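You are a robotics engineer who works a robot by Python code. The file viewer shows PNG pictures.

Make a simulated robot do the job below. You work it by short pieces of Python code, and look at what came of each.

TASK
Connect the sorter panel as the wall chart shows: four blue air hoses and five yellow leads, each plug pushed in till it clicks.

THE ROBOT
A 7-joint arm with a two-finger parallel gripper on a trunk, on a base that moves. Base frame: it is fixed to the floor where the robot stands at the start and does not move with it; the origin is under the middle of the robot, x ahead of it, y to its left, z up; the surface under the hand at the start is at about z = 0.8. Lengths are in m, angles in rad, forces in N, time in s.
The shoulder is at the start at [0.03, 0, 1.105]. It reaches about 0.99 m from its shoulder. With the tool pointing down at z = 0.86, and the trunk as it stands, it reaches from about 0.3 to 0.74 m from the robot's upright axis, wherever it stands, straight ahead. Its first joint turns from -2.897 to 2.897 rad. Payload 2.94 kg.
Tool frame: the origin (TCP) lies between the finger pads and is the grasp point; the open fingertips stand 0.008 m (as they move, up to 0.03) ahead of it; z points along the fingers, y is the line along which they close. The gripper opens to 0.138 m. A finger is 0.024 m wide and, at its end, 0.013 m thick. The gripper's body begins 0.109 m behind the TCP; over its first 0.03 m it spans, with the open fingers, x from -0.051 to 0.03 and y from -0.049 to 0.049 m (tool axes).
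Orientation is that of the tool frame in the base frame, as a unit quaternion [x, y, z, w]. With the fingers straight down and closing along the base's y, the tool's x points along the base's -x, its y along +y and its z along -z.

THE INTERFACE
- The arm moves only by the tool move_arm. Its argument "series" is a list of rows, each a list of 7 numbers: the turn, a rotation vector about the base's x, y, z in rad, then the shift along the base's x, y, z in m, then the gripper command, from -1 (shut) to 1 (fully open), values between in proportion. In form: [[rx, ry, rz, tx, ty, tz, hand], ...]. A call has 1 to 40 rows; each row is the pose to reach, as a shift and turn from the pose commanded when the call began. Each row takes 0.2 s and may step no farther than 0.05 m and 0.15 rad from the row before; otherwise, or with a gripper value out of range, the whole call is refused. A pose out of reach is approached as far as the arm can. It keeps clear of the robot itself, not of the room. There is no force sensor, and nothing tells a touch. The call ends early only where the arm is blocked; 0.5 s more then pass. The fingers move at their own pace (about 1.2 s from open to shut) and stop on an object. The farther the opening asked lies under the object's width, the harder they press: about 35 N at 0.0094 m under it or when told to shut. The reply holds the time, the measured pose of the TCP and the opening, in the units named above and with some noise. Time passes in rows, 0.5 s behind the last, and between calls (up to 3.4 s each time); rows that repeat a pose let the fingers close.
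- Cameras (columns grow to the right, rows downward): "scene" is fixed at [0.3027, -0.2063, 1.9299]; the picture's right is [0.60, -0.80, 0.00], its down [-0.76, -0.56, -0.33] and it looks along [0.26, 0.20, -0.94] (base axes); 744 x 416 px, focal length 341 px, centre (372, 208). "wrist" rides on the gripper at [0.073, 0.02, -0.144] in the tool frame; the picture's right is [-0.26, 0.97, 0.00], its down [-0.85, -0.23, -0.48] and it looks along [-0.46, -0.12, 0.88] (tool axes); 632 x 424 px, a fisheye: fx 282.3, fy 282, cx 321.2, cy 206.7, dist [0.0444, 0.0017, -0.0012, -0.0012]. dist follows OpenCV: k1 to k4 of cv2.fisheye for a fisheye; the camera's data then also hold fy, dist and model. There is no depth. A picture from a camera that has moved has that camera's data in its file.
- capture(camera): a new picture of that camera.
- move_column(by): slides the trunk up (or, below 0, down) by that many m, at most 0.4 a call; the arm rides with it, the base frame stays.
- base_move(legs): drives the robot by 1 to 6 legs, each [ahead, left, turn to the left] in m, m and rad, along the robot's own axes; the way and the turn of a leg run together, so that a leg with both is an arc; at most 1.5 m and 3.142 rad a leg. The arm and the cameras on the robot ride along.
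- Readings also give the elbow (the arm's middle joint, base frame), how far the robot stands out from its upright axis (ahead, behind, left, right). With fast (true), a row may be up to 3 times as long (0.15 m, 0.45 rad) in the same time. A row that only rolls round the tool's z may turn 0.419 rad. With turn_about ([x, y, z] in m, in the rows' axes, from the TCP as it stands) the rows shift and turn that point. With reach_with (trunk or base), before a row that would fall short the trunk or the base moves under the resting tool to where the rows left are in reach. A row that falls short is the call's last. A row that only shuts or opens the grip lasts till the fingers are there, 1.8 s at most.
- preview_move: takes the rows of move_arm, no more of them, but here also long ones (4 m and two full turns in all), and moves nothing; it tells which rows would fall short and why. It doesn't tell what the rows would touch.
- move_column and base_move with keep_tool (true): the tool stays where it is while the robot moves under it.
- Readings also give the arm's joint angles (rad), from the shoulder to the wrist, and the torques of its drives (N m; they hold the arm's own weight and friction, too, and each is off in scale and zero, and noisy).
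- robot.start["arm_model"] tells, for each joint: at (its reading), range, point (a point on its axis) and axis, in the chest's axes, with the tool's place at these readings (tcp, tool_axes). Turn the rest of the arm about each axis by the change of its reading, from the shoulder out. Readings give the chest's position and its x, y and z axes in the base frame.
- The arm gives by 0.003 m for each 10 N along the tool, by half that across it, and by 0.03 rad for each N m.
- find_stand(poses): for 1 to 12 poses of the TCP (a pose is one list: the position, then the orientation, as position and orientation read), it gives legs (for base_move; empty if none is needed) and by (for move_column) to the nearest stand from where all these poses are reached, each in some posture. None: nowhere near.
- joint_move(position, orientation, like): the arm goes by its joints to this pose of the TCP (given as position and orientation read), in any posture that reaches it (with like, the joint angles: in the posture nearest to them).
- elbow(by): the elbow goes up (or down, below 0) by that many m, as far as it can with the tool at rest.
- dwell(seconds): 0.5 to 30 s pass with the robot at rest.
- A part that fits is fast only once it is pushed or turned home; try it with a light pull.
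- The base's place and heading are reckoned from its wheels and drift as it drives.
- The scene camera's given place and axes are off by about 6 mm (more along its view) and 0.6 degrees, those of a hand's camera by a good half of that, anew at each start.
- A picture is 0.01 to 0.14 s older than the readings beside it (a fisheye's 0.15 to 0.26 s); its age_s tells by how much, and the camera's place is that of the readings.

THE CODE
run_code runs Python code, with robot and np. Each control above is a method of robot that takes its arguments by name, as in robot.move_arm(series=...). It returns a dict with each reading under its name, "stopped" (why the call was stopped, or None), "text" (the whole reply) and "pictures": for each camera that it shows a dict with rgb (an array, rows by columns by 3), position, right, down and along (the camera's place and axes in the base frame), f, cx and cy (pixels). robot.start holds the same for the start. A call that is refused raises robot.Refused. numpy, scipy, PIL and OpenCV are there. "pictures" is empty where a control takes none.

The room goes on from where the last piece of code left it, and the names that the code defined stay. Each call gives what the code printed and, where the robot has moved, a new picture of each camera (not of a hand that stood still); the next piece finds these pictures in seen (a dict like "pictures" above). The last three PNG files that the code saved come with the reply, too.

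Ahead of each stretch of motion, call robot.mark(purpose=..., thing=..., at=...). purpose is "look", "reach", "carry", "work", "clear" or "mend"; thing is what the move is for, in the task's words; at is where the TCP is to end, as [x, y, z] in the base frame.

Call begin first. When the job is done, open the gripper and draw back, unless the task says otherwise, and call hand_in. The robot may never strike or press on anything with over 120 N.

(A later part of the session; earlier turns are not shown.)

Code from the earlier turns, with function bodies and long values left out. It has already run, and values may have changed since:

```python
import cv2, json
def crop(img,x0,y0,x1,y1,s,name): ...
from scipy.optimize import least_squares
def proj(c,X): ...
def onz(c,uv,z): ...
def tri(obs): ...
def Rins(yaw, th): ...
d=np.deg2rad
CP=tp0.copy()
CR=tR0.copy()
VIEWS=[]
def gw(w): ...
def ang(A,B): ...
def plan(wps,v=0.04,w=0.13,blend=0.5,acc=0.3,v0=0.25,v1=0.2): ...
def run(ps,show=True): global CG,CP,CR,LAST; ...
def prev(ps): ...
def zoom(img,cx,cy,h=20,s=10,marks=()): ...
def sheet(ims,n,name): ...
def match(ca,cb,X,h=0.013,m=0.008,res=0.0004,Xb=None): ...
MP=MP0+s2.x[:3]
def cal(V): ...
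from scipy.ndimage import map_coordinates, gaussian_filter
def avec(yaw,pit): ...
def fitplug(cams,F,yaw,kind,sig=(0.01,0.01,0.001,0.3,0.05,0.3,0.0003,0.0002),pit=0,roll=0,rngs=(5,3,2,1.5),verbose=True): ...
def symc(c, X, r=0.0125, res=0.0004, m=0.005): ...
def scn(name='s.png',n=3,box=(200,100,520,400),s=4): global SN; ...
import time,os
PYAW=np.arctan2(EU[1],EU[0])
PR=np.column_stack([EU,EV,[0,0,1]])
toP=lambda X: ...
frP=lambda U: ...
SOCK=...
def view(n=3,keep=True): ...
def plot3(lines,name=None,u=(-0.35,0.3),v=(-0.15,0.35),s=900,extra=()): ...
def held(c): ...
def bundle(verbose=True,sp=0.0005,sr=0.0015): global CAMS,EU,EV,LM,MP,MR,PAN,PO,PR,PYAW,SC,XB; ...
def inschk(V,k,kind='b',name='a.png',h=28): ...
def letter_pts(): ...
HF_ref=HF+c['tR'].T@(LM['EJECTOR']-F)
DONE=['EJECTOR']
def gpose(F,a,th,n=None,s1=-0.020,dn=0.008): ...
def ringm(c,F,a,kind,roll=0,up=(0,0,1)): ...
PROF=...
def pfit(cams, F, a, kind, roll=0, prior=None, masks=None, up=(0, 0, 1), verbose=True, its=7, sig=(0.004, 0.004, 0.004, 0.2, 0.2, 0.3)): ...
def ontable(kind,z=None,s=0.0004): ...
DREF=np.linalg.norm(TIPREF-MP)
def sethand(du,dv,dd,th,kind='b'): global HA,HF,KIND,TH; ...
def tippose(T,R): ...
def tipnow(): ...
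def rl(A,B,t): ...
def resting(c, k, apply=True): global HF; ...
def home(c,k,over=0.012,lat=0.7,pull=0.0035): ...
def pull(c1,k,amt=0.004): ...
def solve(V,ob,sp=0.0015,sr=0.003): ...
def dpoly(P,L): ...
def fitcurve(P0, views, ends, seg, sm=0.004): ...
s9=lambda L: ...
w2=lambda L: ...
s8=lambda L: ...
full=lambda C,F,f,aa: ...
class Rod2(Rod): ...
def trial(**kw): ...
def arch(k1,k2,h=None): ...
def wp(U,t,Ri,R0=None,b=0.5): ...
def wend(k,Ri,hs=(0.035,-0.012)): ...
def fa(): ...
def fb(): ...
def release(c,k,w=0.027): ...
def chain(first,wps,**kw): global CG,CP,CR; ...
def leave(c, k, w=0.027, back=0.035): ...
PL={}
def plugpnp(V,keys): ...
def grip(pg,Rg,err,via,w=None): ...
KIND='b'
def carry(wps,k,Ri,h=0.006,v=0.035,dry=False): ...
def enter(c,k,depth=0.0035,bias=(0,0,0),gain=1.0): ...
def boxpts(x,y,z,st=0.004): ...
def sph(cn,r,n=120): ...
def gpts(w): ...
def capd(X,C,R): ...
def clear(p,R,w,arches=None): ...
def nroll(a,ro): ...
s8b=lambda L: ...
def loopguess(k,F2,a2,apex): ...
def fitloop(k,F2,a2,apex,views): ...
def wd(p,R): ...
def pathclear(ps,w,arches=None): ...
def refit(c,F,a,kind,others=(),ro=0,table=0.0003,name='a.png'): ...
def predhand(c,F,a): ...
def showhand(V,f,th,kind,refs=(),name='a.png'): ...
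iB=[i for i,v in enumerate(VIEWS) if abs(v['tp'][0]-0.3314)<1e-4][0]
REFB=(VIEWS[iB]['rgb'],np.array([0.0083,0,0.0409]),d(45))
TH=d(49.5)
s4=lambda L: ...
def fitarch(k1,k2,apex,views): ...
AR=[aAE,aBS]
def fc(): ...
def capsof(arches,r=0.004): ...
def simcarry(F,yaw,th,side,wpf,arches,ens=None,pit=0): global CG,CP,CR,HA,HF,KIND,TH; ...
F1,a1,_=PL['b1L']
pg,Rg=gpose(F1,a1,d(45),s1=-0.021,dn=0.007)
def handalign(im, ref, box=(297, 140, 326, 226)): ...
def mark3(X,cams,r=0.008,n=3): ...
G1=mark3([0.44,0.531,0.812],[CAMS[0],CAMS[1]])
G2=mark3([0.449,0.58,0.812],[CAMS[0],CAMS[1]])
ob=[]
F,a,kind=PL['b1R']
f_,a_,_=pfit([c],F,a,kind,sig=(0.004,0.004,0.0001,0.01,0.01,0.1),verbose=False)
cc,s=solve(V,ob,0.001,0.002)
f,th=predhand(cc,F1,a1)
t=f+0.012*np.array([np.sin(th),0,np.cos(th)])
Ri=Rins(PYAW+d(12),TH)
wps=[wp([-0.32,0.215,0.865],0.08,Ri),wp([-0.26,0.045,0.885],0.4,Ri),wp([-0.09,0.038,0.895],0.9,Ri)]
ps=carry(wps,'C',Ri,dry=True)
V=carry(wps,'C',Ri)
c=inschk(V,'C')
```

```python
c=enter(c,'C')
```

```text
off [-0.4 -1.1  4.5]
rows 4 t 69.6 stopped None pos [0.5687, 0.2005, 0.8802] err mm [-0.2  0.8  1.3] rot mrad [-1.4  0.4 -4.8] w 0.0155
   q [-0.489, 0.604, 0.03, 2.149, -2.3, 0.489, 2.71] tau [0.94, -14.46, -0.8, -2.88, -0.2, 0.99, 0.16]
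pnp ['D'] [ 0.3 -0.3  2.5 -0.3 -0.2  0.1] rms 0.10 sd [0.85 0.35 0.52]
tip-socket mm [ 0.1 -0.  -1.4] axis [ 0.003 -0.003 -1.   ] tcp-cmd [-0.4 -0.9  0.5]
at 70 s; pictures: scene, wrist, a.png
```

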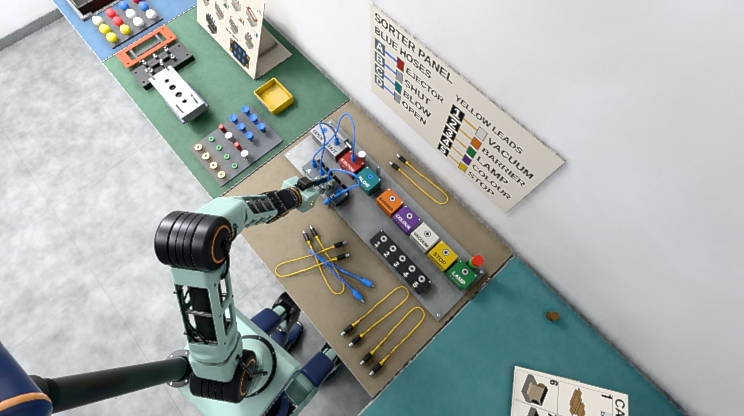

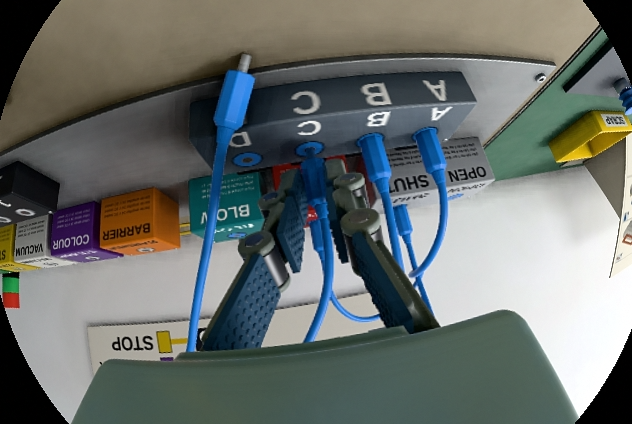

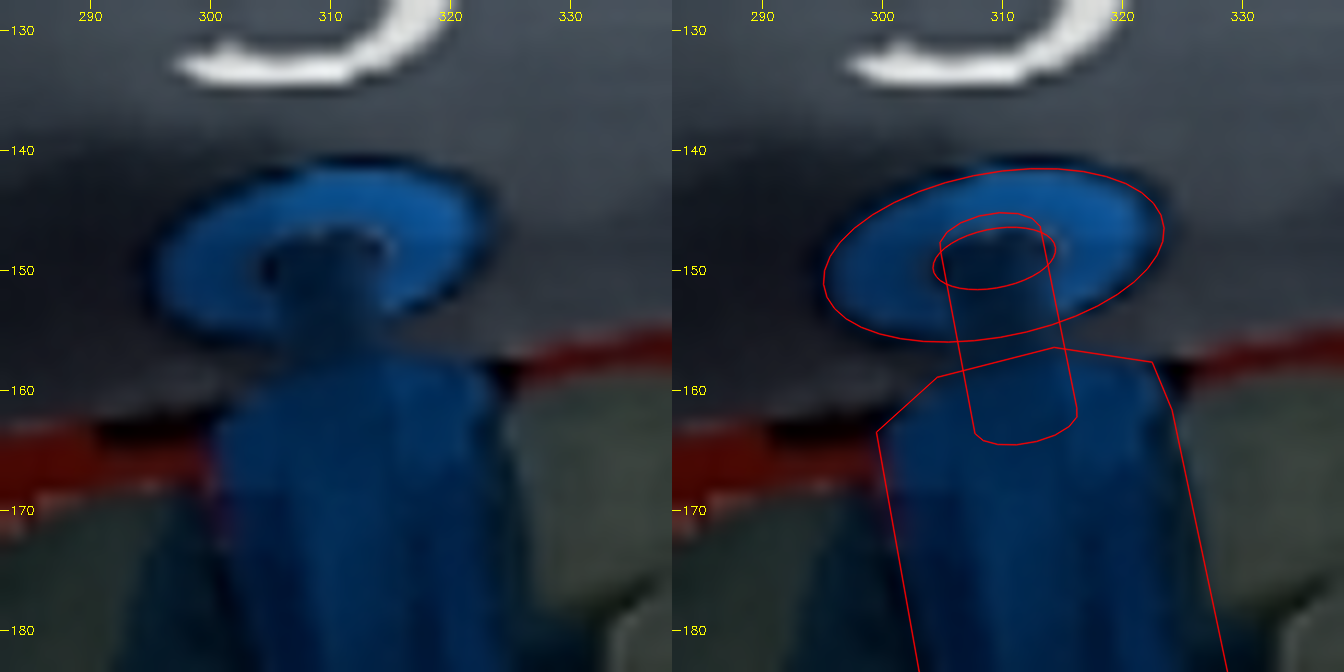

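```python
REFC=[CAMS[0],CAMS[4],CAMS[5]]
def pnp(V,thr=0.78,verbose=True,skip=(),keep=False):
    c0=cal(V); c=c0; skip=set(skip)|set(DONE)
    def vis(c,X,dm=0.5):
        u=proj(c,X); return 15<u[0]<617 and 8<u[1]<330 and (X-c['position'])@c['along']>0 and np.linalg.norm(X-c['position'])<dm
    for m in (0.008,0.004):
        ob=[]; tags=[]
        for k in SOCK:
            if k in skip or not vis(c,LM[k],0.4): continue
            X,e=symc(c,LM[k],r=0.012,m=min(m,0.006))
            if e>thr: ob.append((LM[k],proj(c,X),0.15 if e>0.88 else 0.3)); tags.append(k)
        for k,X in letter_pts():
            if not vis(c,X,0.35): continue
            cand=[r for r in REFC if vis(r,X,0.4)]; cand.sort(key=lambda r:np.linalg.norm(r['position']-c['position']))
            for r in cand[:4]:
                uv,e=match(r,c,X,h=0.009,m=m)
                if e>0.88: ob.append((X,uv,0.2)); tags.append("'"+k); break
        if not ob: print('no sockets seen'); return c0
        c,s=solve(V,ob,0.0012,0.0025)
    if verbose: print('pnp',tags,(s.x*1e3).round(1),'rms %.2f'%(np.sqrt(np.mean(s.fun[:-6]**2))),'sd',(np.sqrt(np.diag(np.linalg.inv(s.jac.T@s.jac)))[:3]*1e3).round(2))
    c['ob']=ob
    if keep: REFC.append(c)
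    return c
pnp(VIEWS[13],keep=True); pnp(VIEWS[-2],keep=True)
c=inschk(VIEWS[-1],'C')
c1=home(c,'C'); c2=pull(c1,'C'); DONE.append('C')
x=fitplug([c2],onz(c2,[238,82],0.815),d(150),'b',pit=d(-45),sig=(0.02,0.02,0.01,0.5,0.5,0.3,0.0001,0.0001),rngs=(8,5,3,2))
F2,a2,ro=pfit([c2],x[:3],avec(x[3],x[4]),'b'); print(toP(F2),a2@PR)
scn(box=(270,85,420,235),s=6)
sheet([zoom(c2['rgb'],*proj(c2,F2-0.015*a2),h=55,s=6,marks=ringm(c2,F2,a2,'b',ro))],1,'b.png')
```

```text
pnp ['C', 'D', "'A", "'B", "'C", "'D"] [-1.2 -1.   3.9  4.3  2.  -1.4] rms 0.71 sd [0.36 0.17 0.31]
pnp ['D', '1', "'A", "'B", "'C", "'BARRIER"] [-0.9 -0.2 -0.2  0.1  2.3  0.3] rms 4.97 sd [0.24 0.09 0.14]
pnp ['D', '1', "'A", "'B", "'C", "'D", "'OPEN", "'SHUT", "'EJECTOR", "'BARRIER"] [ 0.  -0.3  2.8  1.4  1.3 -1.5] rms 1.18 sd [0.15 0.07 0.11]
tip-socket mm [-0.2  0.1 -1.1] axis [ 0.001 -0.002 -1.   ] tcp-cmd [-0.8 -0.9  0.9]
rows 6 t 71.1 stopped None pos [0.5678, 0.1994, 0.8696] err mm [-1.3 -0.2 12.7] rot mrad [ -0.3 -25.6  -6.6] w 0.0155
   q [-0.365, 0.653, 0.178, 2.15, -2.318, 0.597, 2.683] tau [0.51, -2.26, 0.13, 1.23, 0.35, -2.57, 0.21]
pressed: face-socket mm [-0.2  0.1  0.2] tcp-cmd [-1.6 -0.9 11.7]
rows 3 t 72.0 stopped None pos [0.5695, 0.1996, 0.8702] err mm [ 0.4 -0.  -2.4] rot mrad [0.7 3.  0.4] w 0.0155
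   q [-0.363, 0.632, 0.171, 2.145, -2.283, 0.55, 2.642] tau [0.5, -18.82, -0.69, -4.55, -0.37, 2.07, 0.13]
pulled: face-socket mm [ 0.3 -0.1  0.2] tcp-cmd [-0.2 -1.  -3.4]
F [0.5229 0.1771 0.813 ] yaw,pit,roll [141.4 -35.4  10.9] lb,rb [0.03   0.0084] n [100] med 0.15
F [0.5263 0.1753 0.8093] tip [0.5208 0.1807 0.8001] yaw 135.9 pit -50.3 roll -1.2 sd [0.24 0.1  0.2 ] [0.5 0.2 0.3] res 6.4
[-0.0581  0.0092  0.8093] [-0.5324  0.3519 -0.7699]
at 72 s; pictures: scene, wrist, a.png, s.png, b.png
```

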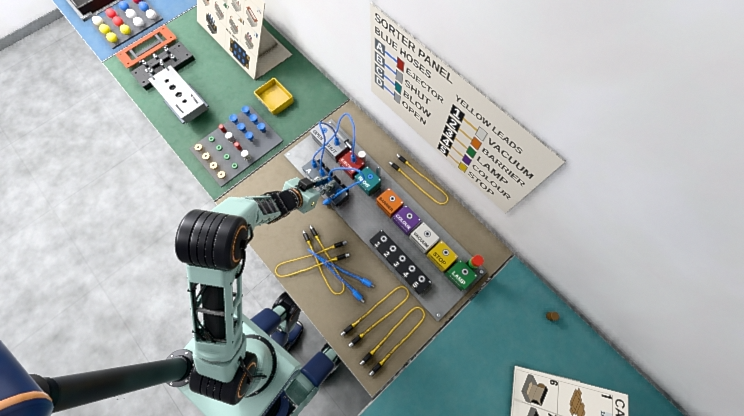

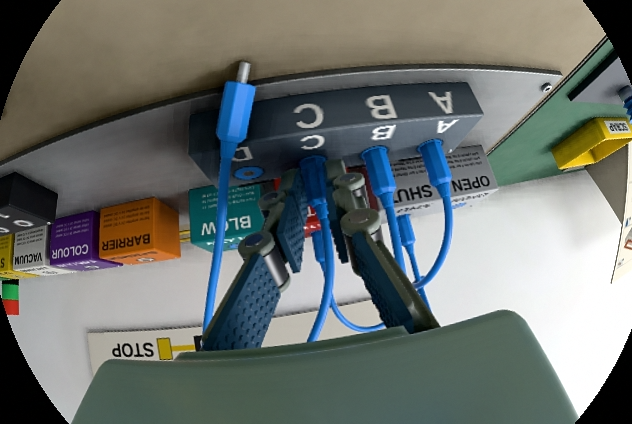

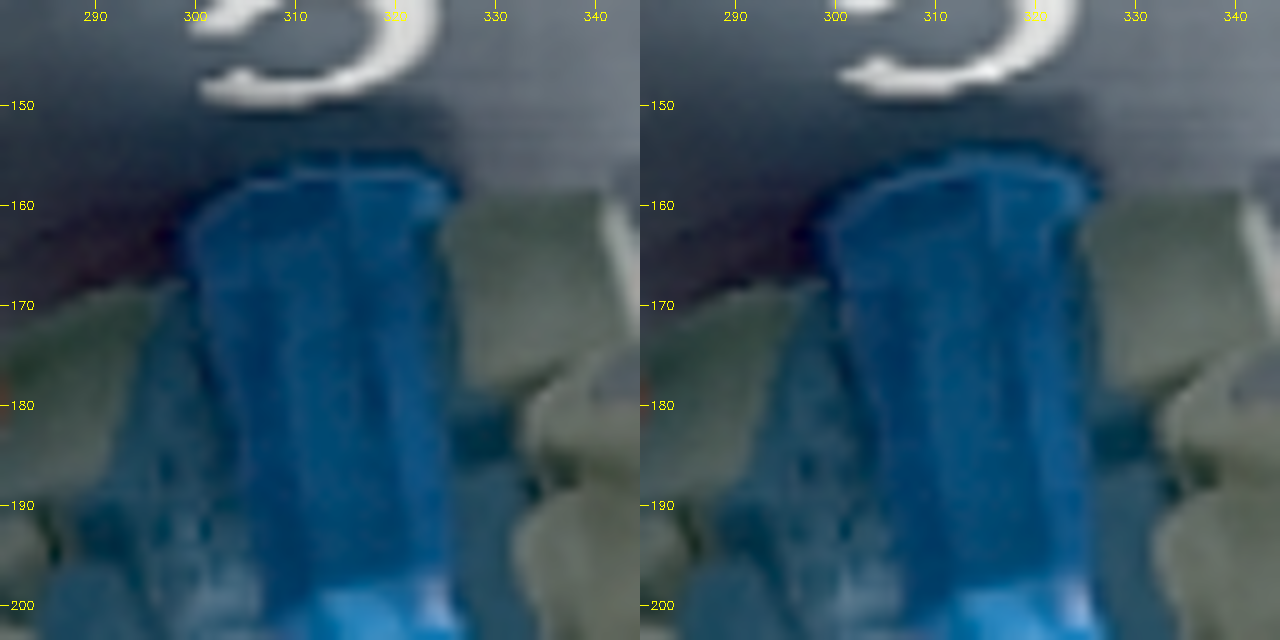

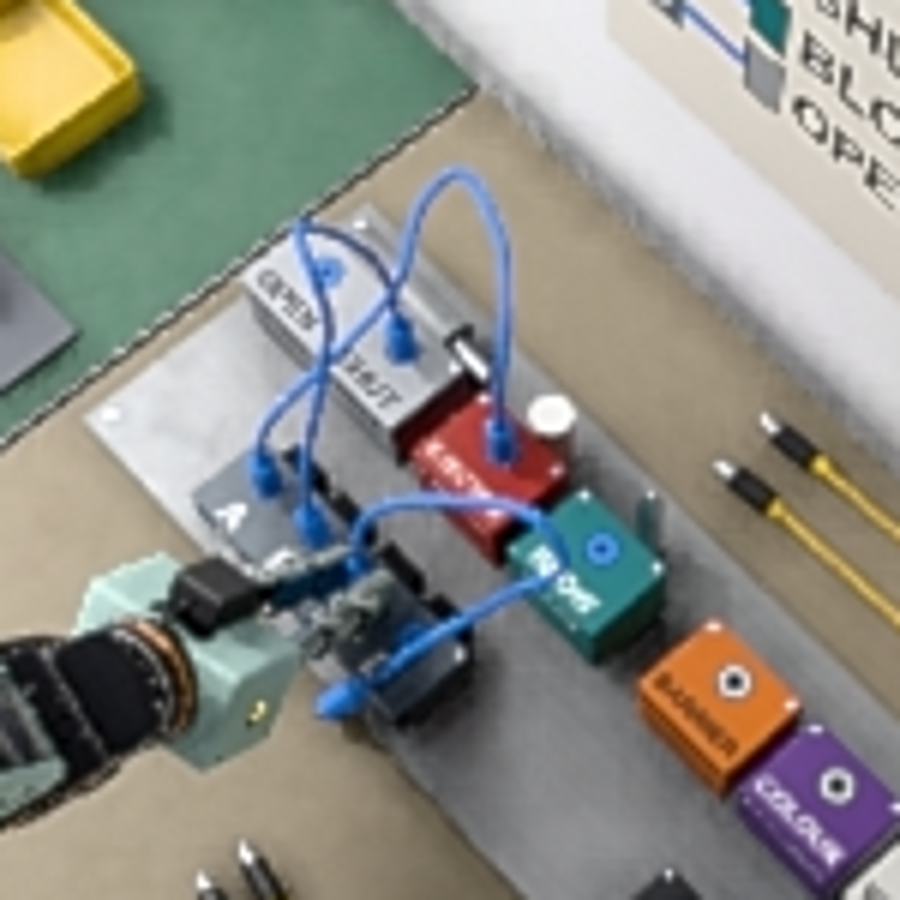

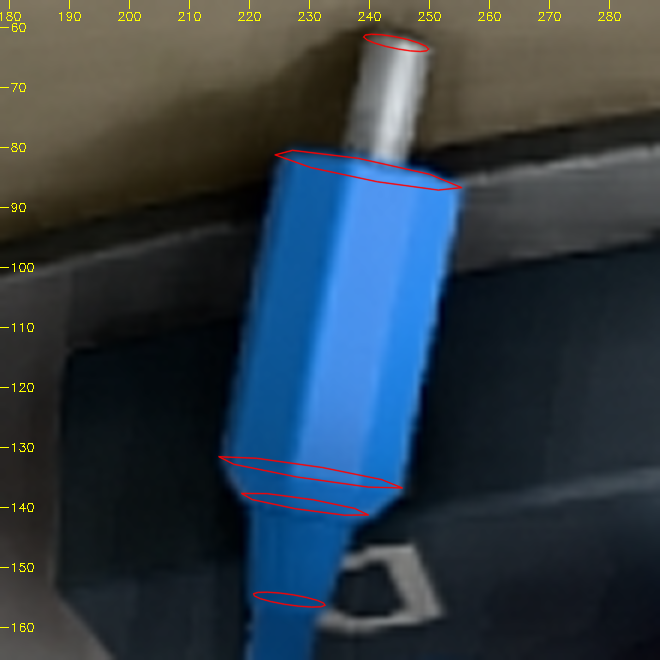

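```python
_solve=solve
def solve(V,ob,sp=0.0015,sr=0.003):
    c,s=_solve(V,ob,sp,sr)
    for _ in range(3):
        r=np.linalg.norm(s.fun[:-6].reshape(-1,2),axis=1)
        if r.max()<2.5 or len(ob)<4: break
        ob=[o for i,o in enumerate(ob) if i!=r.argmax()]; c,s=_solve(V,ob,sp,sr)
    return c,s
REFC[-1]=pnp(VIEWS[-4]); c2=pnp(VIEWS[-1])
F2,a2,ro=pfit([c2,SN],F2,a2,'b',prior=ontable('b',s=0.00005),roll=ro); print(toP(F2),a2@PR)
s6=lambda L:[(270+(u+.5)/6-.5,85+(v+.5)/6-.5) for u,v in L]
LC=fitloop('C',F2,a2,frP([0.06,-0.06,0.98]),[(c2,[(326,230),(329,270),(324,305),(312,340),(208,340),(212,290),(218,230),(224,170)]),(SC,s6([(360,530),(385,508),(440,498),(510,505),(550,530),(560,560),(530,585),(470,615),(400,660)]))])
def search(F,a,ro,ths,rolls,own,w=0.028):
    for th in ths:
        for rr in rolls:
            pg,Rg=gpose(F,a,d(th),nroll(a,d(rr)),s1=-0.0035-0.024*np.sin(d(th)),dn=0.007)
            print(th,rr,clear(pg,Rg,w,AR+own),'z',(Rg[:,2]@PR).round(2),'reach',wd(pg-0.045*Rg[:,2],Rg))
search(F2,a2,ro,(40,50),(-68,-46,-35,-23,0),[LC[:-4]])
for hd in (0,12,25):
    Ri=Rins(PYAW+d(hd),d(45)); p=tippose(LM['BLOW']-[0,0,0.012],Ri); print(hd,clear(p,Ri,0.028),wd(p,Ri))
plot3([LC],'a.png',extra=AR);
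```

```text
pnp ['D', '1', "'A", "'B", "'C", "'D", "'OPEN", "'SHUT", "'EJECTOR", "'BLOW", "'BARRIER"] [-0.9 -0.2 -0.2 -0.   2.2  0.2] rms 0.18 sd [0.12 0.07 0.1 ]
pnp ['D', '1', "'A", "'B", "'C", "'OPEN", "'BARRIER"] [ 0.  -0.5  0.4  1.2  0.   0.9] rms 0.36 sd [0.24 0.11 0.13]
F [0.5244 0.1759 0.811 ] tip [0.5187 0.1813 0.8019] yaw 136.4 pit -49.4 roll -4.4 sd [0.07 0.04 0.06] [0.5 0.2 0.3] res 7.2
[-0.0601  0.0095  0.811 ] [-0.5461  0.3541 -0.7592]
cost 11.7 len 0.4214662065989823
40 -68 [-5.8 81.5 48.5 41.6] z [ 0.06  0.67 -0.74] reach 0.439
40 -46 [  1.9 111.9  40.   42.2] z [ 0.12  0.47 -0.87] reach 0.428
40 -35 [  1.9 114.8  36.   42.1] z [ 0.12  0.36 -0.92] reach 0.44
40 -23 [ -2.5 117.8  30.1  35.6] z [ 0.1   0.24 -0.97] reach 0.463
40 0 [ -9.4 121.4  18.6  11.1] z [-0.01  0.01 -1.  ] reach 0.533
50 -68 [-7.3 69.6 47.6 48.6] z [ 0.22  0.71 -0.67] reach 0.388
50 -46 [  0.3 102.9  39.   49. ] z [ 0.29  0.47 -0.83] reach 0.373
50 -35 [  0.3 117.9  34.9  45.1] z [ 0.29  0.34 -0.9 ] reach 0.388
50 -23 [ -4.1 122.2  31.5  37.9] z [ 0.26  0.19 -0.95] reach 0.42
50 0 [-10.9 120.7  20.1  26. ] z [ 0.14 -0.09 -0.99] reach 0.508
0 [ 5.7 96.6 28.4 43.7] 0.464
12 [  5.7 100.9  25.3  49. ] 0.449
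25 [  5.7 101.6  22.1  54. ] 0.448
at 72 s; pictures: a.png
```

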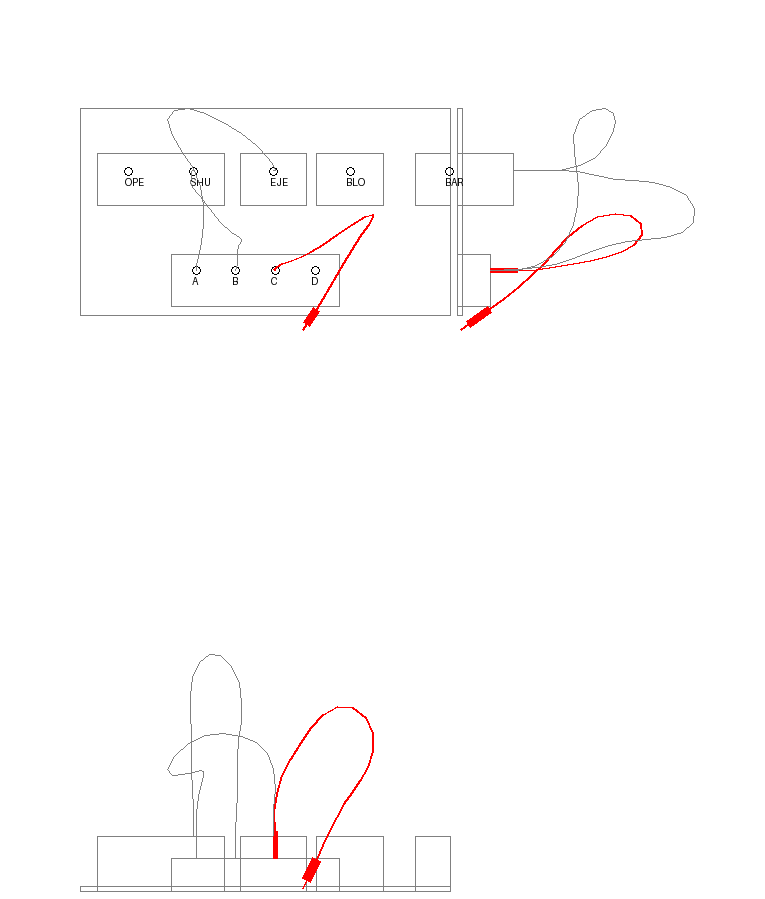

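```python
TH2=d(38); RR=d(-41); S1_=-0.003-0.024*np.sin(TH2)
pg,Rg=gpose(F2,a2,TH2,nroll(a2,RR),s1=S1_,dn=0.0065); pre=pg-0.045*Rg[:,2]; go=gw(0.028); print(clear(pg,Rg,0.026,AR+[LC[:-4]]))
p0=CP+[0,0,(c2['tp']-CP)[2]]; pb=p0-0.07*CR[:,2]
wps=[(pb,CR,gw(0.025)),(pre+[-0.025,-0.0,0.02],rl(CR,Rg,0.8),go),(pre,Rg,go)]
ps=chain([(p0,CR,go)],wps,v=0.03); pathclear(ps[1:],0.028,AR+[LC[3:-4]]); t=prev(ps); print(t)
if t.startswith('every'):
    leave(c2,'C',w=0.025); robot.mark(purpose='reach',thing='other plug of the blue air hose',at=pg.tolist()); run(plan(wps,v=0.03)); V=view(); c=pnp(V); cC=c2
    F3,a3,ro3=refit(c,F2,a2,'b',[cC],ro,table=None)
```

```text
[  4.8 112.4  39.3  40.8]
min clear [finger-box, body-box, plugs, cables] [ 21.4 117.8  10.1  19.6] at [9 0 0 0] of 10 max reach 0.442
every row is in reach
rows 11 t 75.8 stopped None pos [0.5138, 0.1401, 0.8875] err mm [-0.9 -1.2  0.8] rot mrad [ 0.1 -1.3  2.1] w 0.0276
   q [-0.194, 0.536, -0.148, 1.997, -2.22, -0.611, 2.641] tau [0.19, -15.74, -1.75, -4.74, 0.41, -0.08, 0.19]
pnp ["'A", "'B", "'1", "'SHUT", "'BLOW"] [-1.3  0.4 -0.1  0.2  0.5  0.9] rms 0.41 sd [0.17 0.29 0.21]
shift by edges [ 1.8  0.3 -1. ]
F [0.5256 0.1756 0.8104] tip [0.5206 0.1807 0.8007] yaw 133.6 pit -53.5 roll -13.7 sd [0.08 0.04 0.07] [0.2 0.2 0.2] res 6.6
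at 76 s; pictures: scene, wrist, a.png
```

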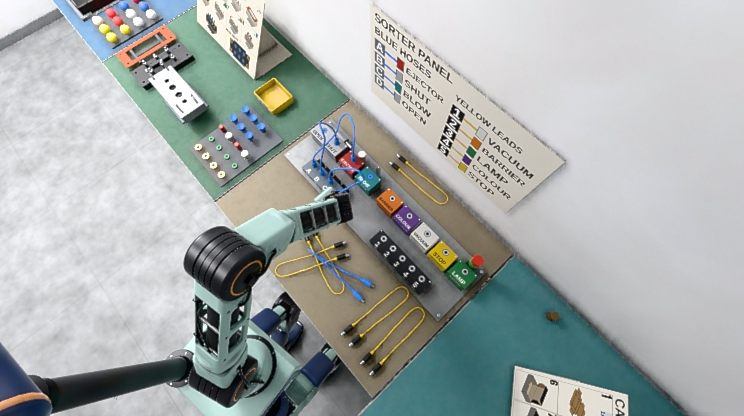

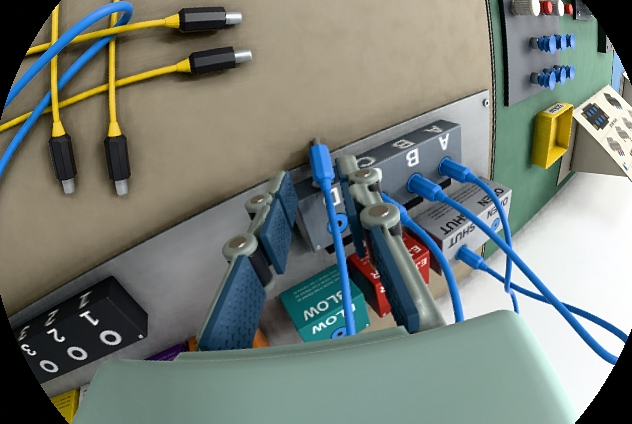

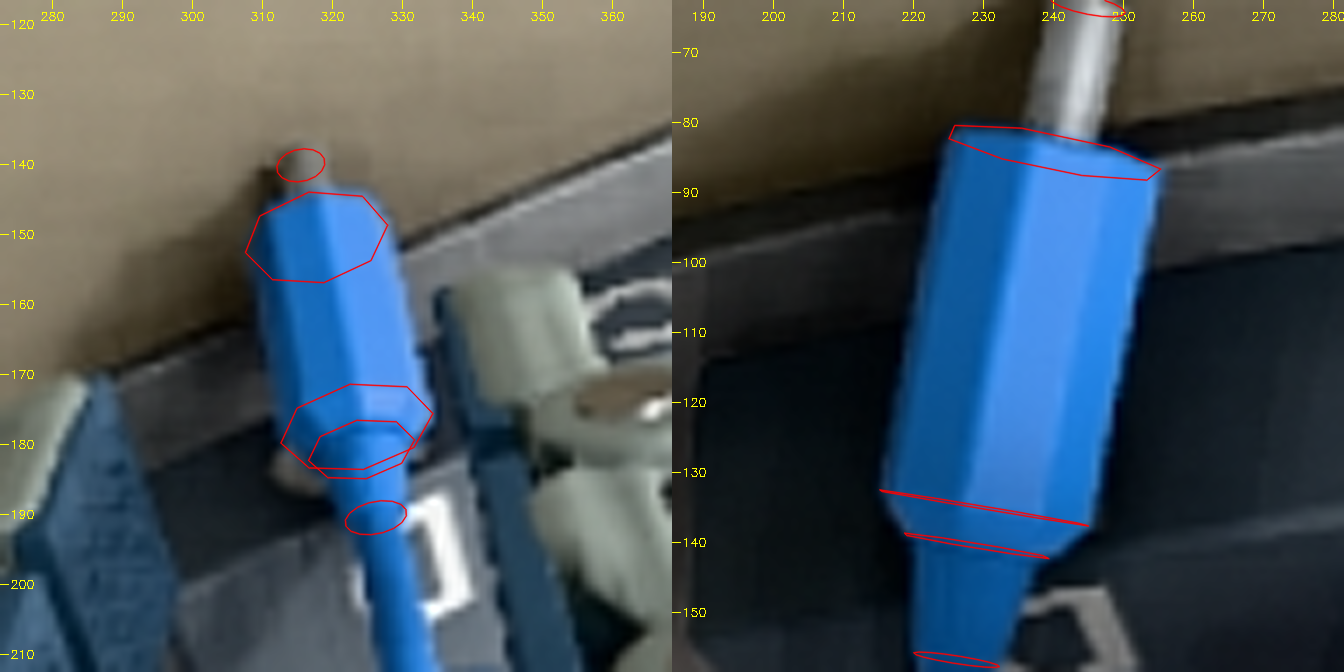

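```python
Fa,aa,roa=pfit([c],F3,a3,'b',prior=ontable('b',s=0.0002),roll=ro3)
Fb,ab,rob=pfit([c,cC],F3,a3,'b',prior=ontable('b',s=0.0002),roll=ro3)
F3=(Fa+Fb)/2; a3=(aa+ab)/np.linalg.norm(aa+ab); print(np.rad2deg(np.arccos(aa@ab)))
pg,Rg=gpose(F3,a3,TH2,CR@[np.cos(TH2),0,-np.sin(TH2)],s1=S1_,dn=0.0065); err=c['tp']-CP; cl=clear(pg,Rg,0.026); print(err,cl,np.rad2deg(ang(Rg,CR)))
if cl[0]>2:
    V=grip(pg,Rg,0.6*err,-0.02*Rg[:,2],w=0.026); c=pnp(V)
    f,th=predhand(c,F3,a3); showhand(V,f,th,'b',[(VIEWS[3]['rgb'],HF_ref,d(40))])
```

```text
F [0.5251 0.1757 0.8113] tip [0.5202 0.1809 0.8017] yaw 133.1 pit -52.8 roll -8.1 sd [0.13 0.09 0.19] [0.4 0.3 0.4] res 4.1
F [0.525  0.1757 0.8107] tip [0.5198 0.181  0.8013] yaw 135.0 pit -51.9 roll -7.0 sd [0.08 0.04 0.06] [0.3 0.1 0.2] res 6.7
1.4897732387267895
[-0.0007 -0.0016 -0.0008] [  4.6 113.9  39.5  74.6] 3.3045426987877984
rows 7 t 77.7 stopped None pos [0.5215, 0.1605, 0.8464] err mm [ 0.4 -0.5 -0.5] rot mrad [ 2.2  0.3 -2.4] w 0.0164
   q [-0.182, 0.616, -0.061, 2.016, -2.059, -0.445, 2.503] tau [1.03, -15.91, -1.11, -3.5, 0.43, -0.12, 0.14]
pnp ["'A", "'B", "'C", "'SHUT"] [ 0.9 -1.5 -0.2 -0.4  2.1  2.5] rms 0.51 sd [0.5  0.31 0.55]
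F in tool [0.0048 0.     0.0377] theta 37.9 ay -0.003
du,dv [0.8 3. ] dd -1.1
at 78 s; pictures: scene, wrist, a.png
```

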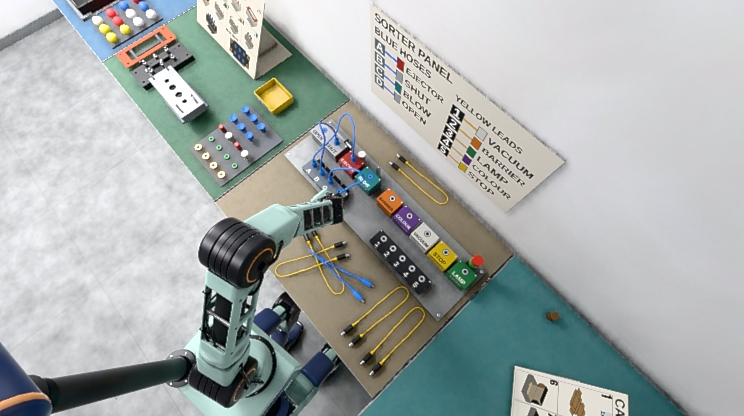

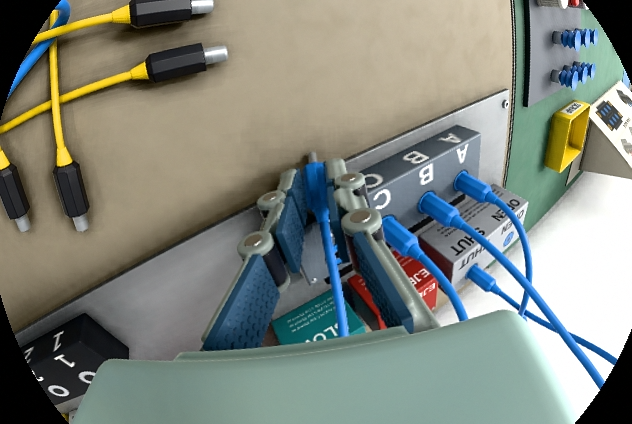

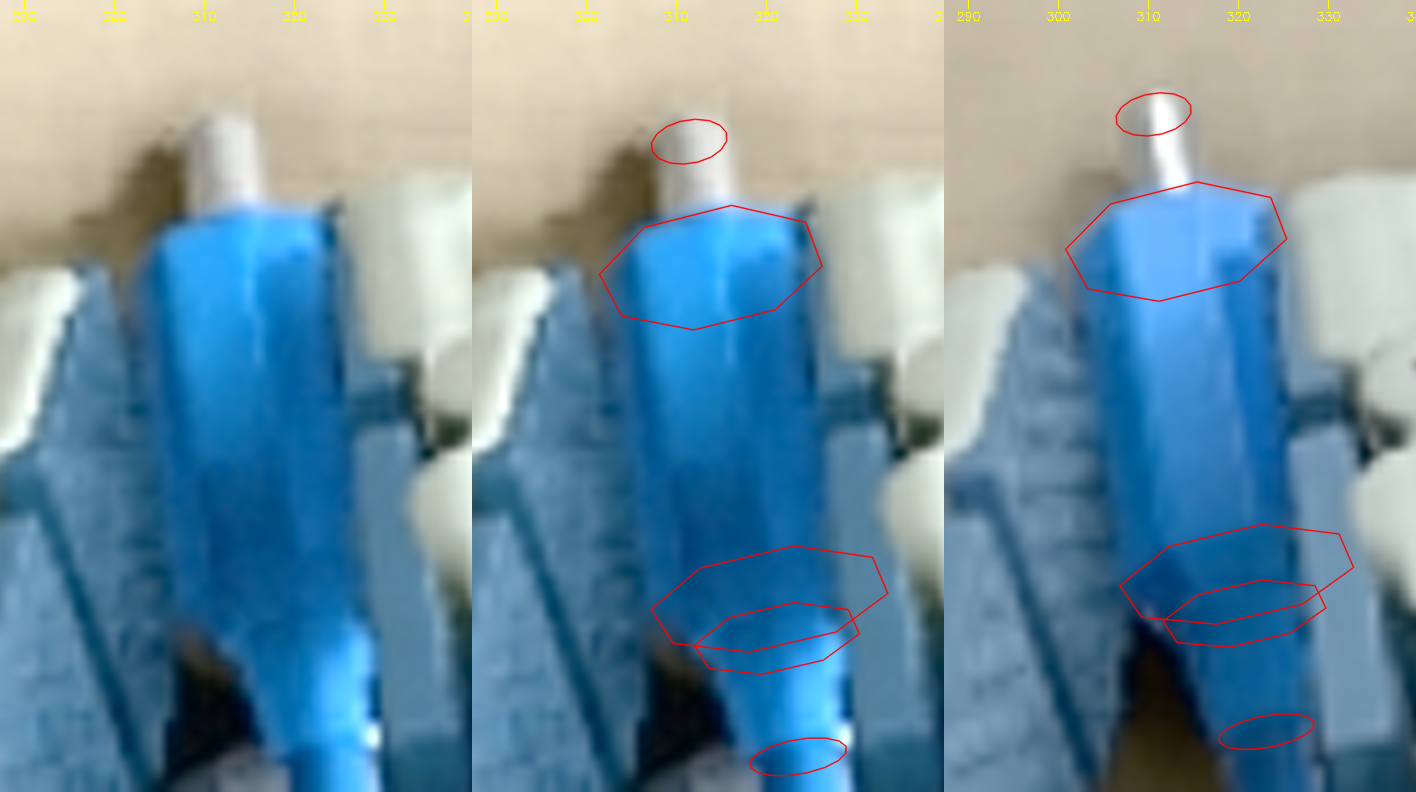

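```python
sethand(1.1,2.8,-0.0015,d(38.5))
Ri=Rins(PYAW+d(15),TH); print(toP(tipnow()))
wps=[wp([-0.07,0.0,0.865],0.25,Ri),wp([0.04,-0.04,0.895],0.85,Ri)]
ps=carry(wps,'BLOW',Ri,dry=True,v=0.03); pathclear(ps,0.016)
if prev(ps).startswith('every'):
    V=carry(wps,'BLOW',Ri,v=0.03); c=inschk(V,'BLOW'); scn(box=(270,85,420,235),s=6)
```

```text
HF [0.0049 0.0003 0.0374] tip [0.0124 0.0003 0.0468]
[-0.0662  0.0144  0.8032]
14 every row is in reach
min clear [finger-box, body-box, plugs, cables] [  4.8 121.1  29.1  54.1] at [ 0  0 13 13] of 14 max reach 0.474
14 every row is in reach
rows 14 t 80.9 stopped None pos [0.6635, 0.0957, 0.91] err mm [ 0.2  0.6 -0.6] rot mrad [0.7 3.2 0.5] w 0.0164
   q [-0.241, 0.607, -0.086, 1.885, -2.248, 0.026, 2.354] tau [0.91, -17.3, -1.49, -5.3, 0.01, 1.03, 0.14]
pnp ['BARRIER', 'COLOUR', 'VACUUM', "'OPEN", "'SHUT", "'EJECTOR", "'BLOW", "'BARRIER", "'COLOUR"] [-0.1 -0.8  0.7 -0.4 -0.  -0.8] rms 0.24 sd [0.14 0.1  0.07]
tip-socket mm [-0.2 -0.8  6.1] axis [-0.002  0.001 -1.   ] tcp-cmd [-0.1 -0.8  0.1]
at 81 s; pictures: scene, wrist, a.png, s.png
```

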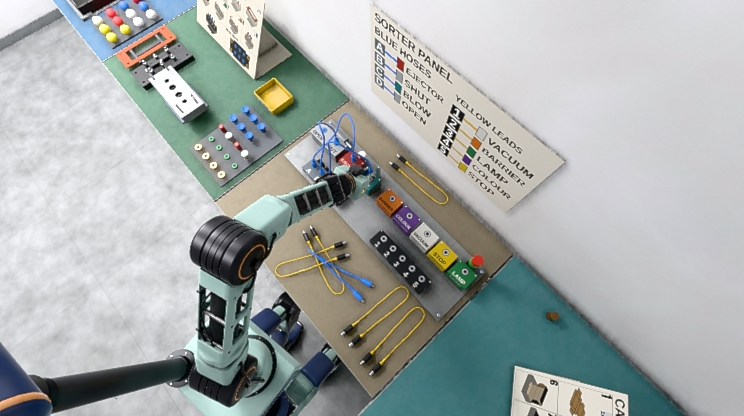

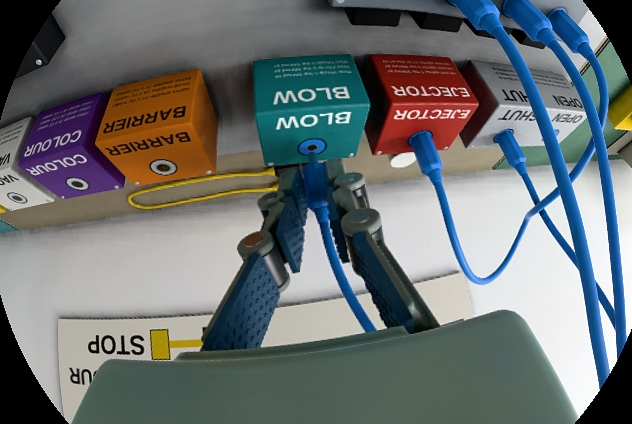

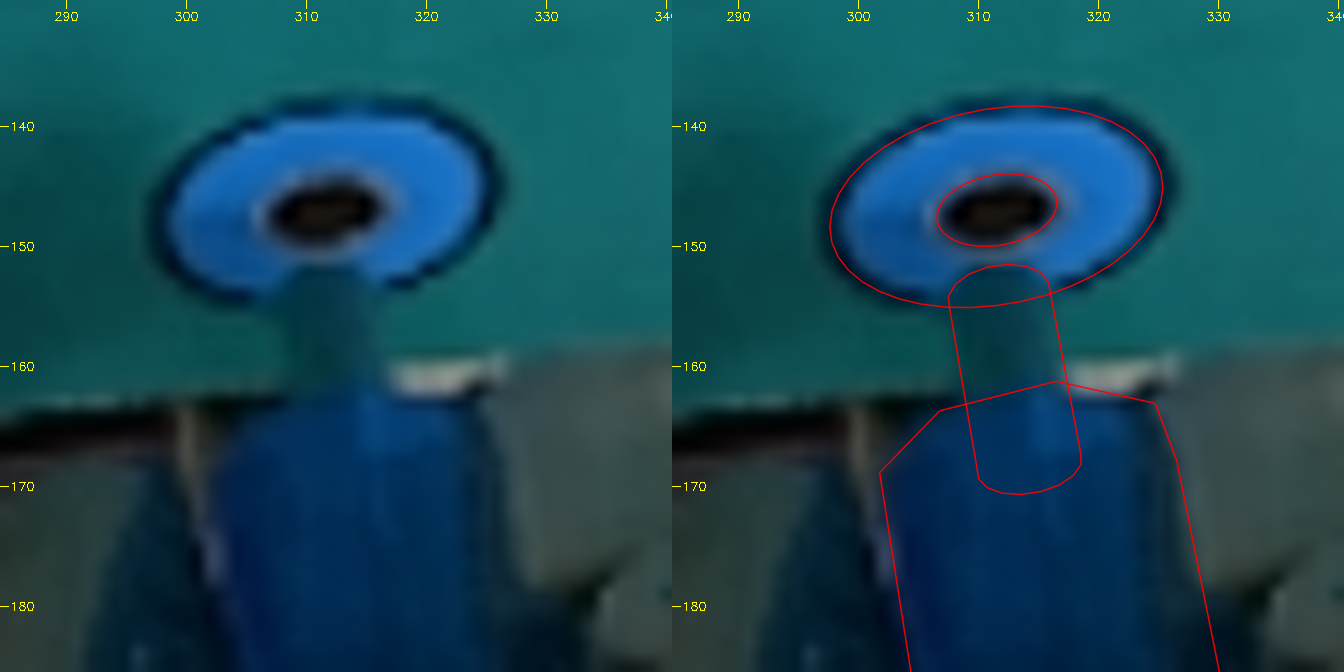

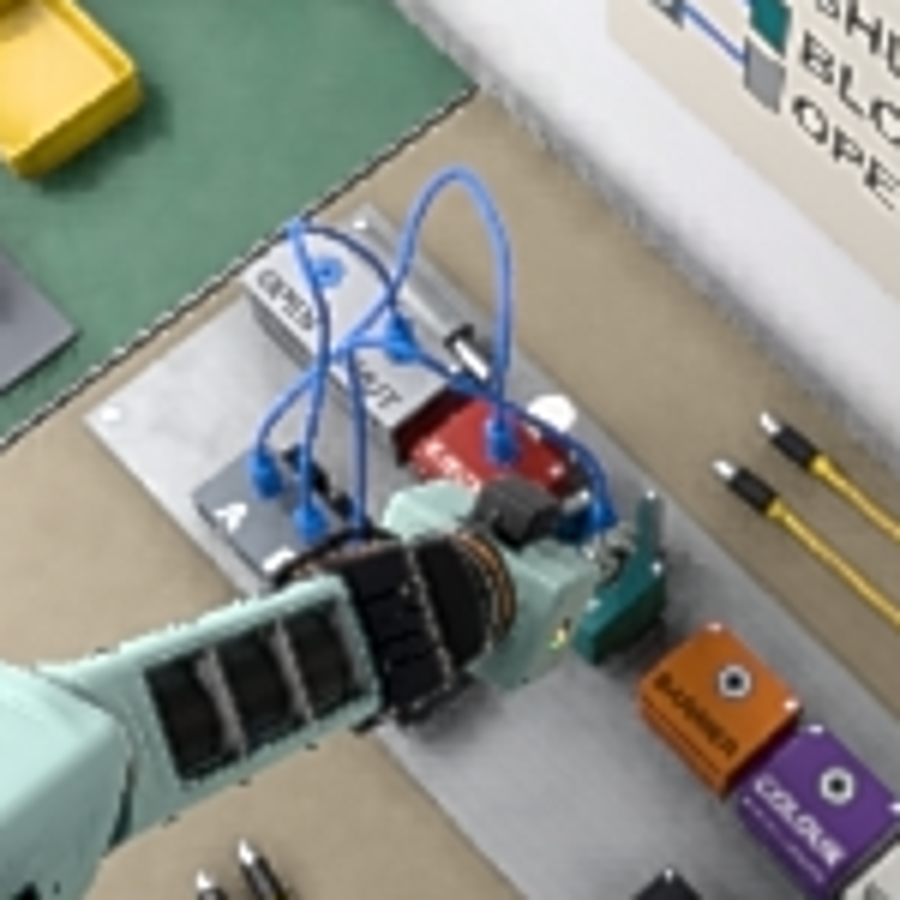

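```python
def seat(c,k,**kw):
    REFC.append(c); c=enter(c,k,**kw); os.replace('a.png','e.png'); F,a=held(c); off=F+PROF[KIND][0][0]*a-LM[k]
    if off[2]<-0.0008 and np.hypot(*off[:2])<0.0012:
        c1=home(c,k); c2=pull(c1,k); return c2,True
    print('NOT ENTERED'); return c,False
c2,ok=seat(c,'BLOW')
```

```text
off [-0.2 -0.8  6.1]
rows 4 t 82.2 stopped None pos [0.663, 0.0958, 0.9023] err mm [-0.5 -0.1  1.3] rot mrad [-0.9 -5.8 -0.1] w 0.0164
   q [-0.188, 0.623, -0.016, 1.89, -2.262, 0.072, 2.347] tau [1.23, -15.31, -0.88, -4.01, -0.03, 0.57, 0.12]
pnp ['BARRIER', 'COLOUR', "'OPEN", "'SHUT", "'EJECTOR", "'BLOW", "'BARRIER", "'COLOUR"] [-0.2 -0.6  1.6 -1.1  0.8 -1.1] rms 0.21 sd [0.13 0.1  0.07]
tip-socket mm [-0.2  0.1 -2.2] axis [ 0.005  0.    -1.   ] tcp-cmd [-0.6 -0.7  1.4]
rows 6 t 83.8 stopped None pos [0.663, 0.0955, 0.8938] err mm [-0.6 -0.3 13.3] rot mrad [ -0.1 -24.7  -0.1] w 0.0164
   q [-0.127, 0.648, 0.063, 1.901, -2.377, 0.136, 2.433] tau [2.2, -3.89, -2.02, 0.21, 0.23, -0.96, 0.17]
pressed: face-socket mm [-0.2  0.3  0.8] tcp-cmd [-1.3 -0.4 12.4]
rows 3 t 84.7 stopped None pos [0.6631, 0.0954, 0.8946] err mm [-0.5 -0.4 -2.3] rot mrad [3.8 3.3 3.7] w 0.0164
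   q [-0.185, 0.637, -0.014, 1.887, -2.33, 0.07, 2.412] tau [1.97, -21.31, -2.92, -7.16, 0.02, 2.05, 0.15]
pulled: face-socket mm [-0.3  0.4  0.8] tcp-cmd [-0.6 -0.5 -3.5]
at 85 s; pictures: scene, wrist, e.png, a.png
```

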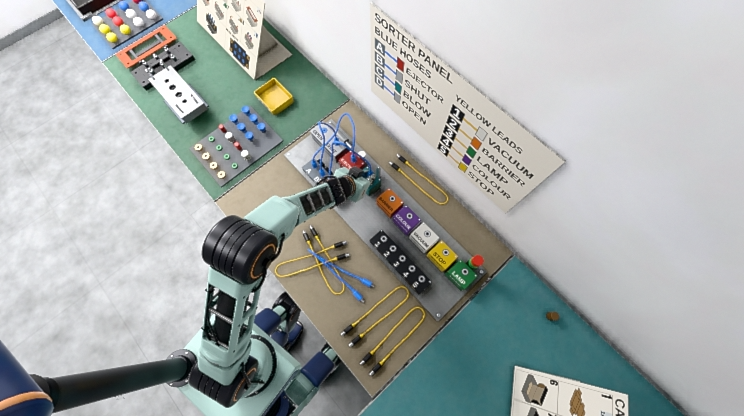

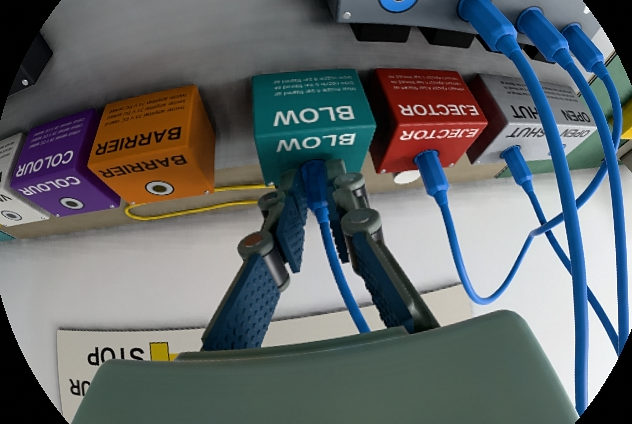

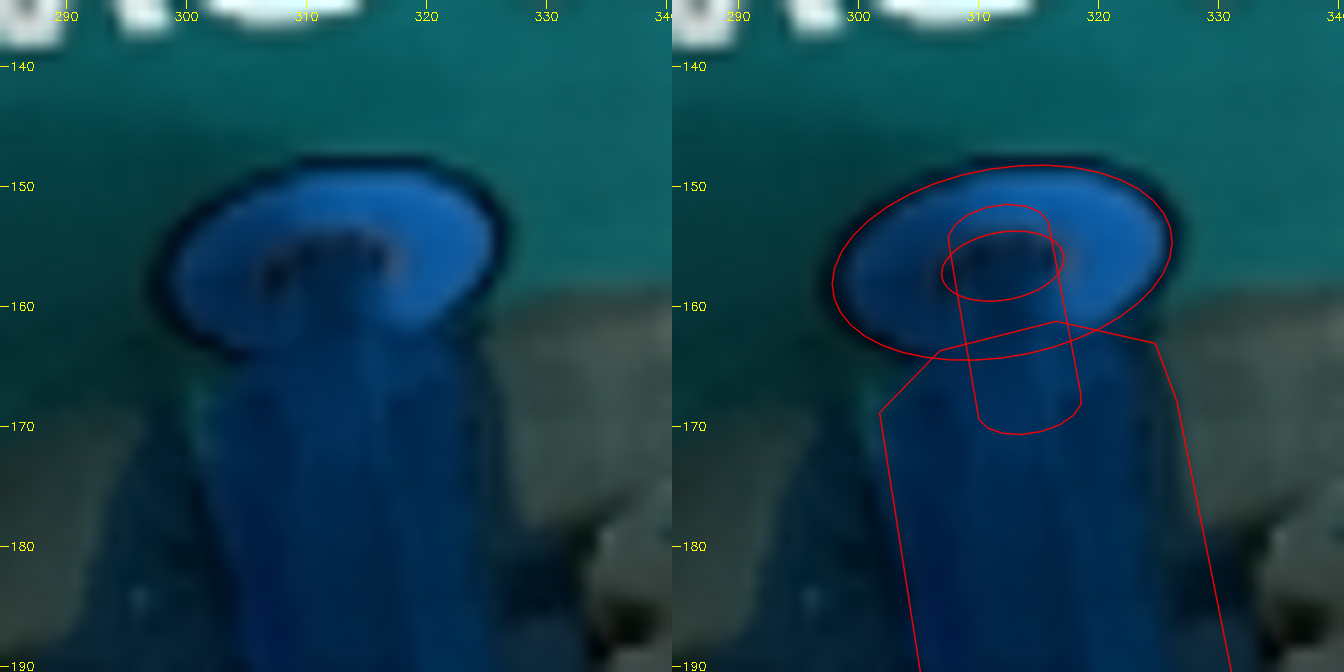

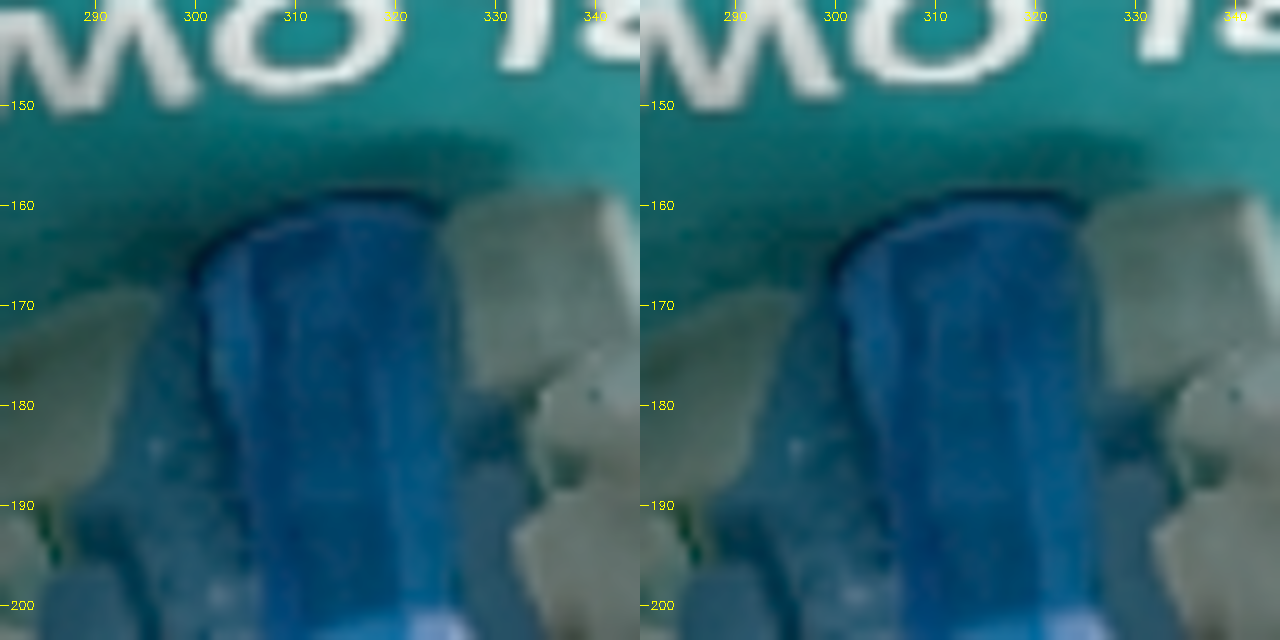

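```python
def prof(im,u=(313,317),v=(150,170)):
    return im[v[0]:v[1],u[0]:u[1]].astype(float).mean(1)[:,2].round().astype(int)
print('v',np.arange(150,170))
for nm,i in (('EJ free',7),('EJ unseated',8),('EJ seated',10),('BLOW entered',-3),('BLOW pressed',-2),('BLOW pulled',-1)): print(nm.ljust(13),prof(VIEWS[i]['rgb']))
def nz(im): return (255*(im/np.percentile(im[150:200,298:326],98))**0.8).clip(0,255).astype(np.uint8)
sheet([zoom(nz(VIEWS[i]['rgb']),313,164,h=18,s=14) for i in (8,10,-1)],3,'a.png')
```

```text
v [150 151 152 153 154 155 156 157 158 159 160 161 162 163 164 165 166 167 168 169]
EJ free       [148 120  82  65  70  73  75  75  74  62  68  73  73  71  73  72  75  78  79  78]
EJ unseated   [ 4  2  4  5  8 13 34 64 70 58 46 41 42 44 45 44 44 44 44 44]
EJ seated     [ 6  5  5  3  4  6 10 21 41 52 45 38 38 37 38 40 41 40 41 42]
BLOW entered  [162 163 157 140 105  78  71  78  88  92  93  89  86  90  93  95  94  94  92  92]
BLOW pressed  [76 75 68 62 52 46 41 39 39 27 45 56 54 52 52 54 57 58 60 59]
BLOW pulled   [78 76 69 64 57 51 46 44 44 26 51 65 60 57 58 60 62 64 65 64]
at 85 s; pictures: a.png
```

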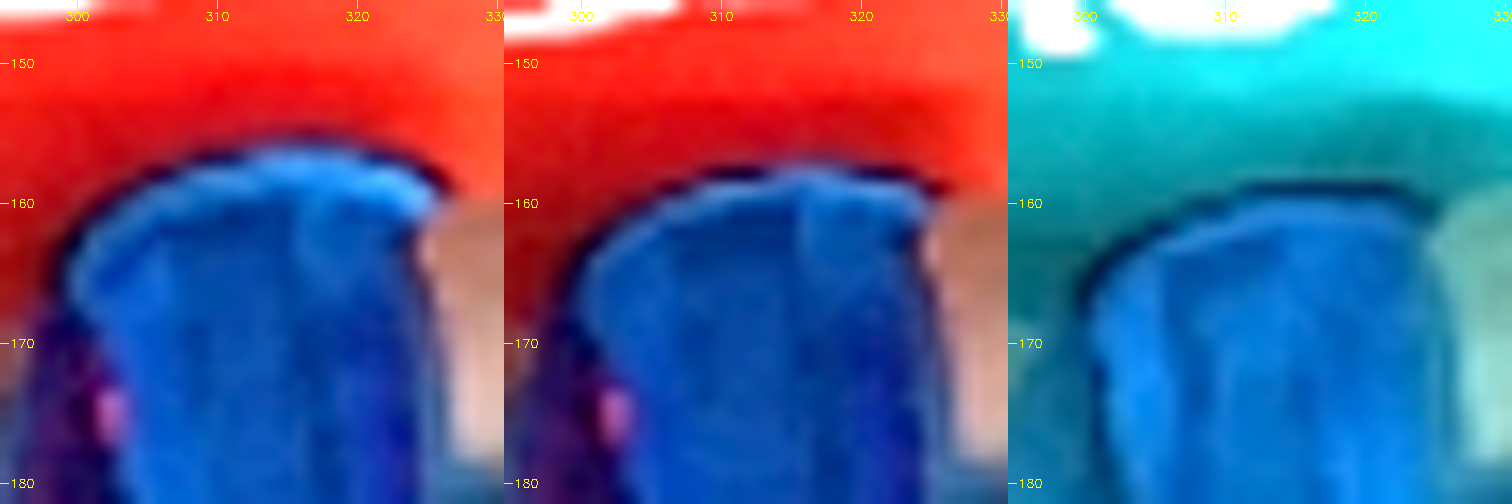

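```python
DONE.append('BLOW')
Hc=np.array([0.368,0.05,0.815]); L=[]
for i,V in enumerate(VIEWS):
    c=cal(V); u=proj(c,Hc)
    if 0<u[0]<632 and 0<u[1]<400: L.append((i,u.round().tolist(),round(float(np.linalg.norm(c['position']-Hc)),2)))
print(L)
ims=[zoom(VIEWS[i]['rgb'],*proj(cal(VIEWS[i]),Hc),h=70,s=5) for i in (1,2,3,11)]; sheet(ims,2,'a.png')
iP=[i for i,v in enumerate(VIEWS) if abs(v['tp'][0]-0.5138)<1e-4][0]
crop(VIEWS[iP]['rgb'],0,0,270,210,5,'b.png'); crop(VIEWS[iP+1]['rgb'],0,0,250,240,4,'c.png')
```

```text
[(0, [203.0, 164.0], 0.52), (1, [211.0, 243.0], 0.4), (2, [186.0, 297.0], 0.27), (3, [139.0, 311.0], 0.23), (4, [126.0, 11.0], 0.32), (11, [114.0, 20.0], 0.37), (12, [94.0, 16.0], 0.33), (18, [102.0, 350.0], 0.36), (19, [69.0, 353.0], 0.33), (24, [85.0, 98.0], 0.44), (25, [60.0, 106.0], 0.41), (30, [49.0, 341.0], 0.46), (31, [22.0, 342.0], 0.44), (36, [60.0, 71.0], 0.22)]
at 85 s; pictures: a.png, b.png, c.png
```

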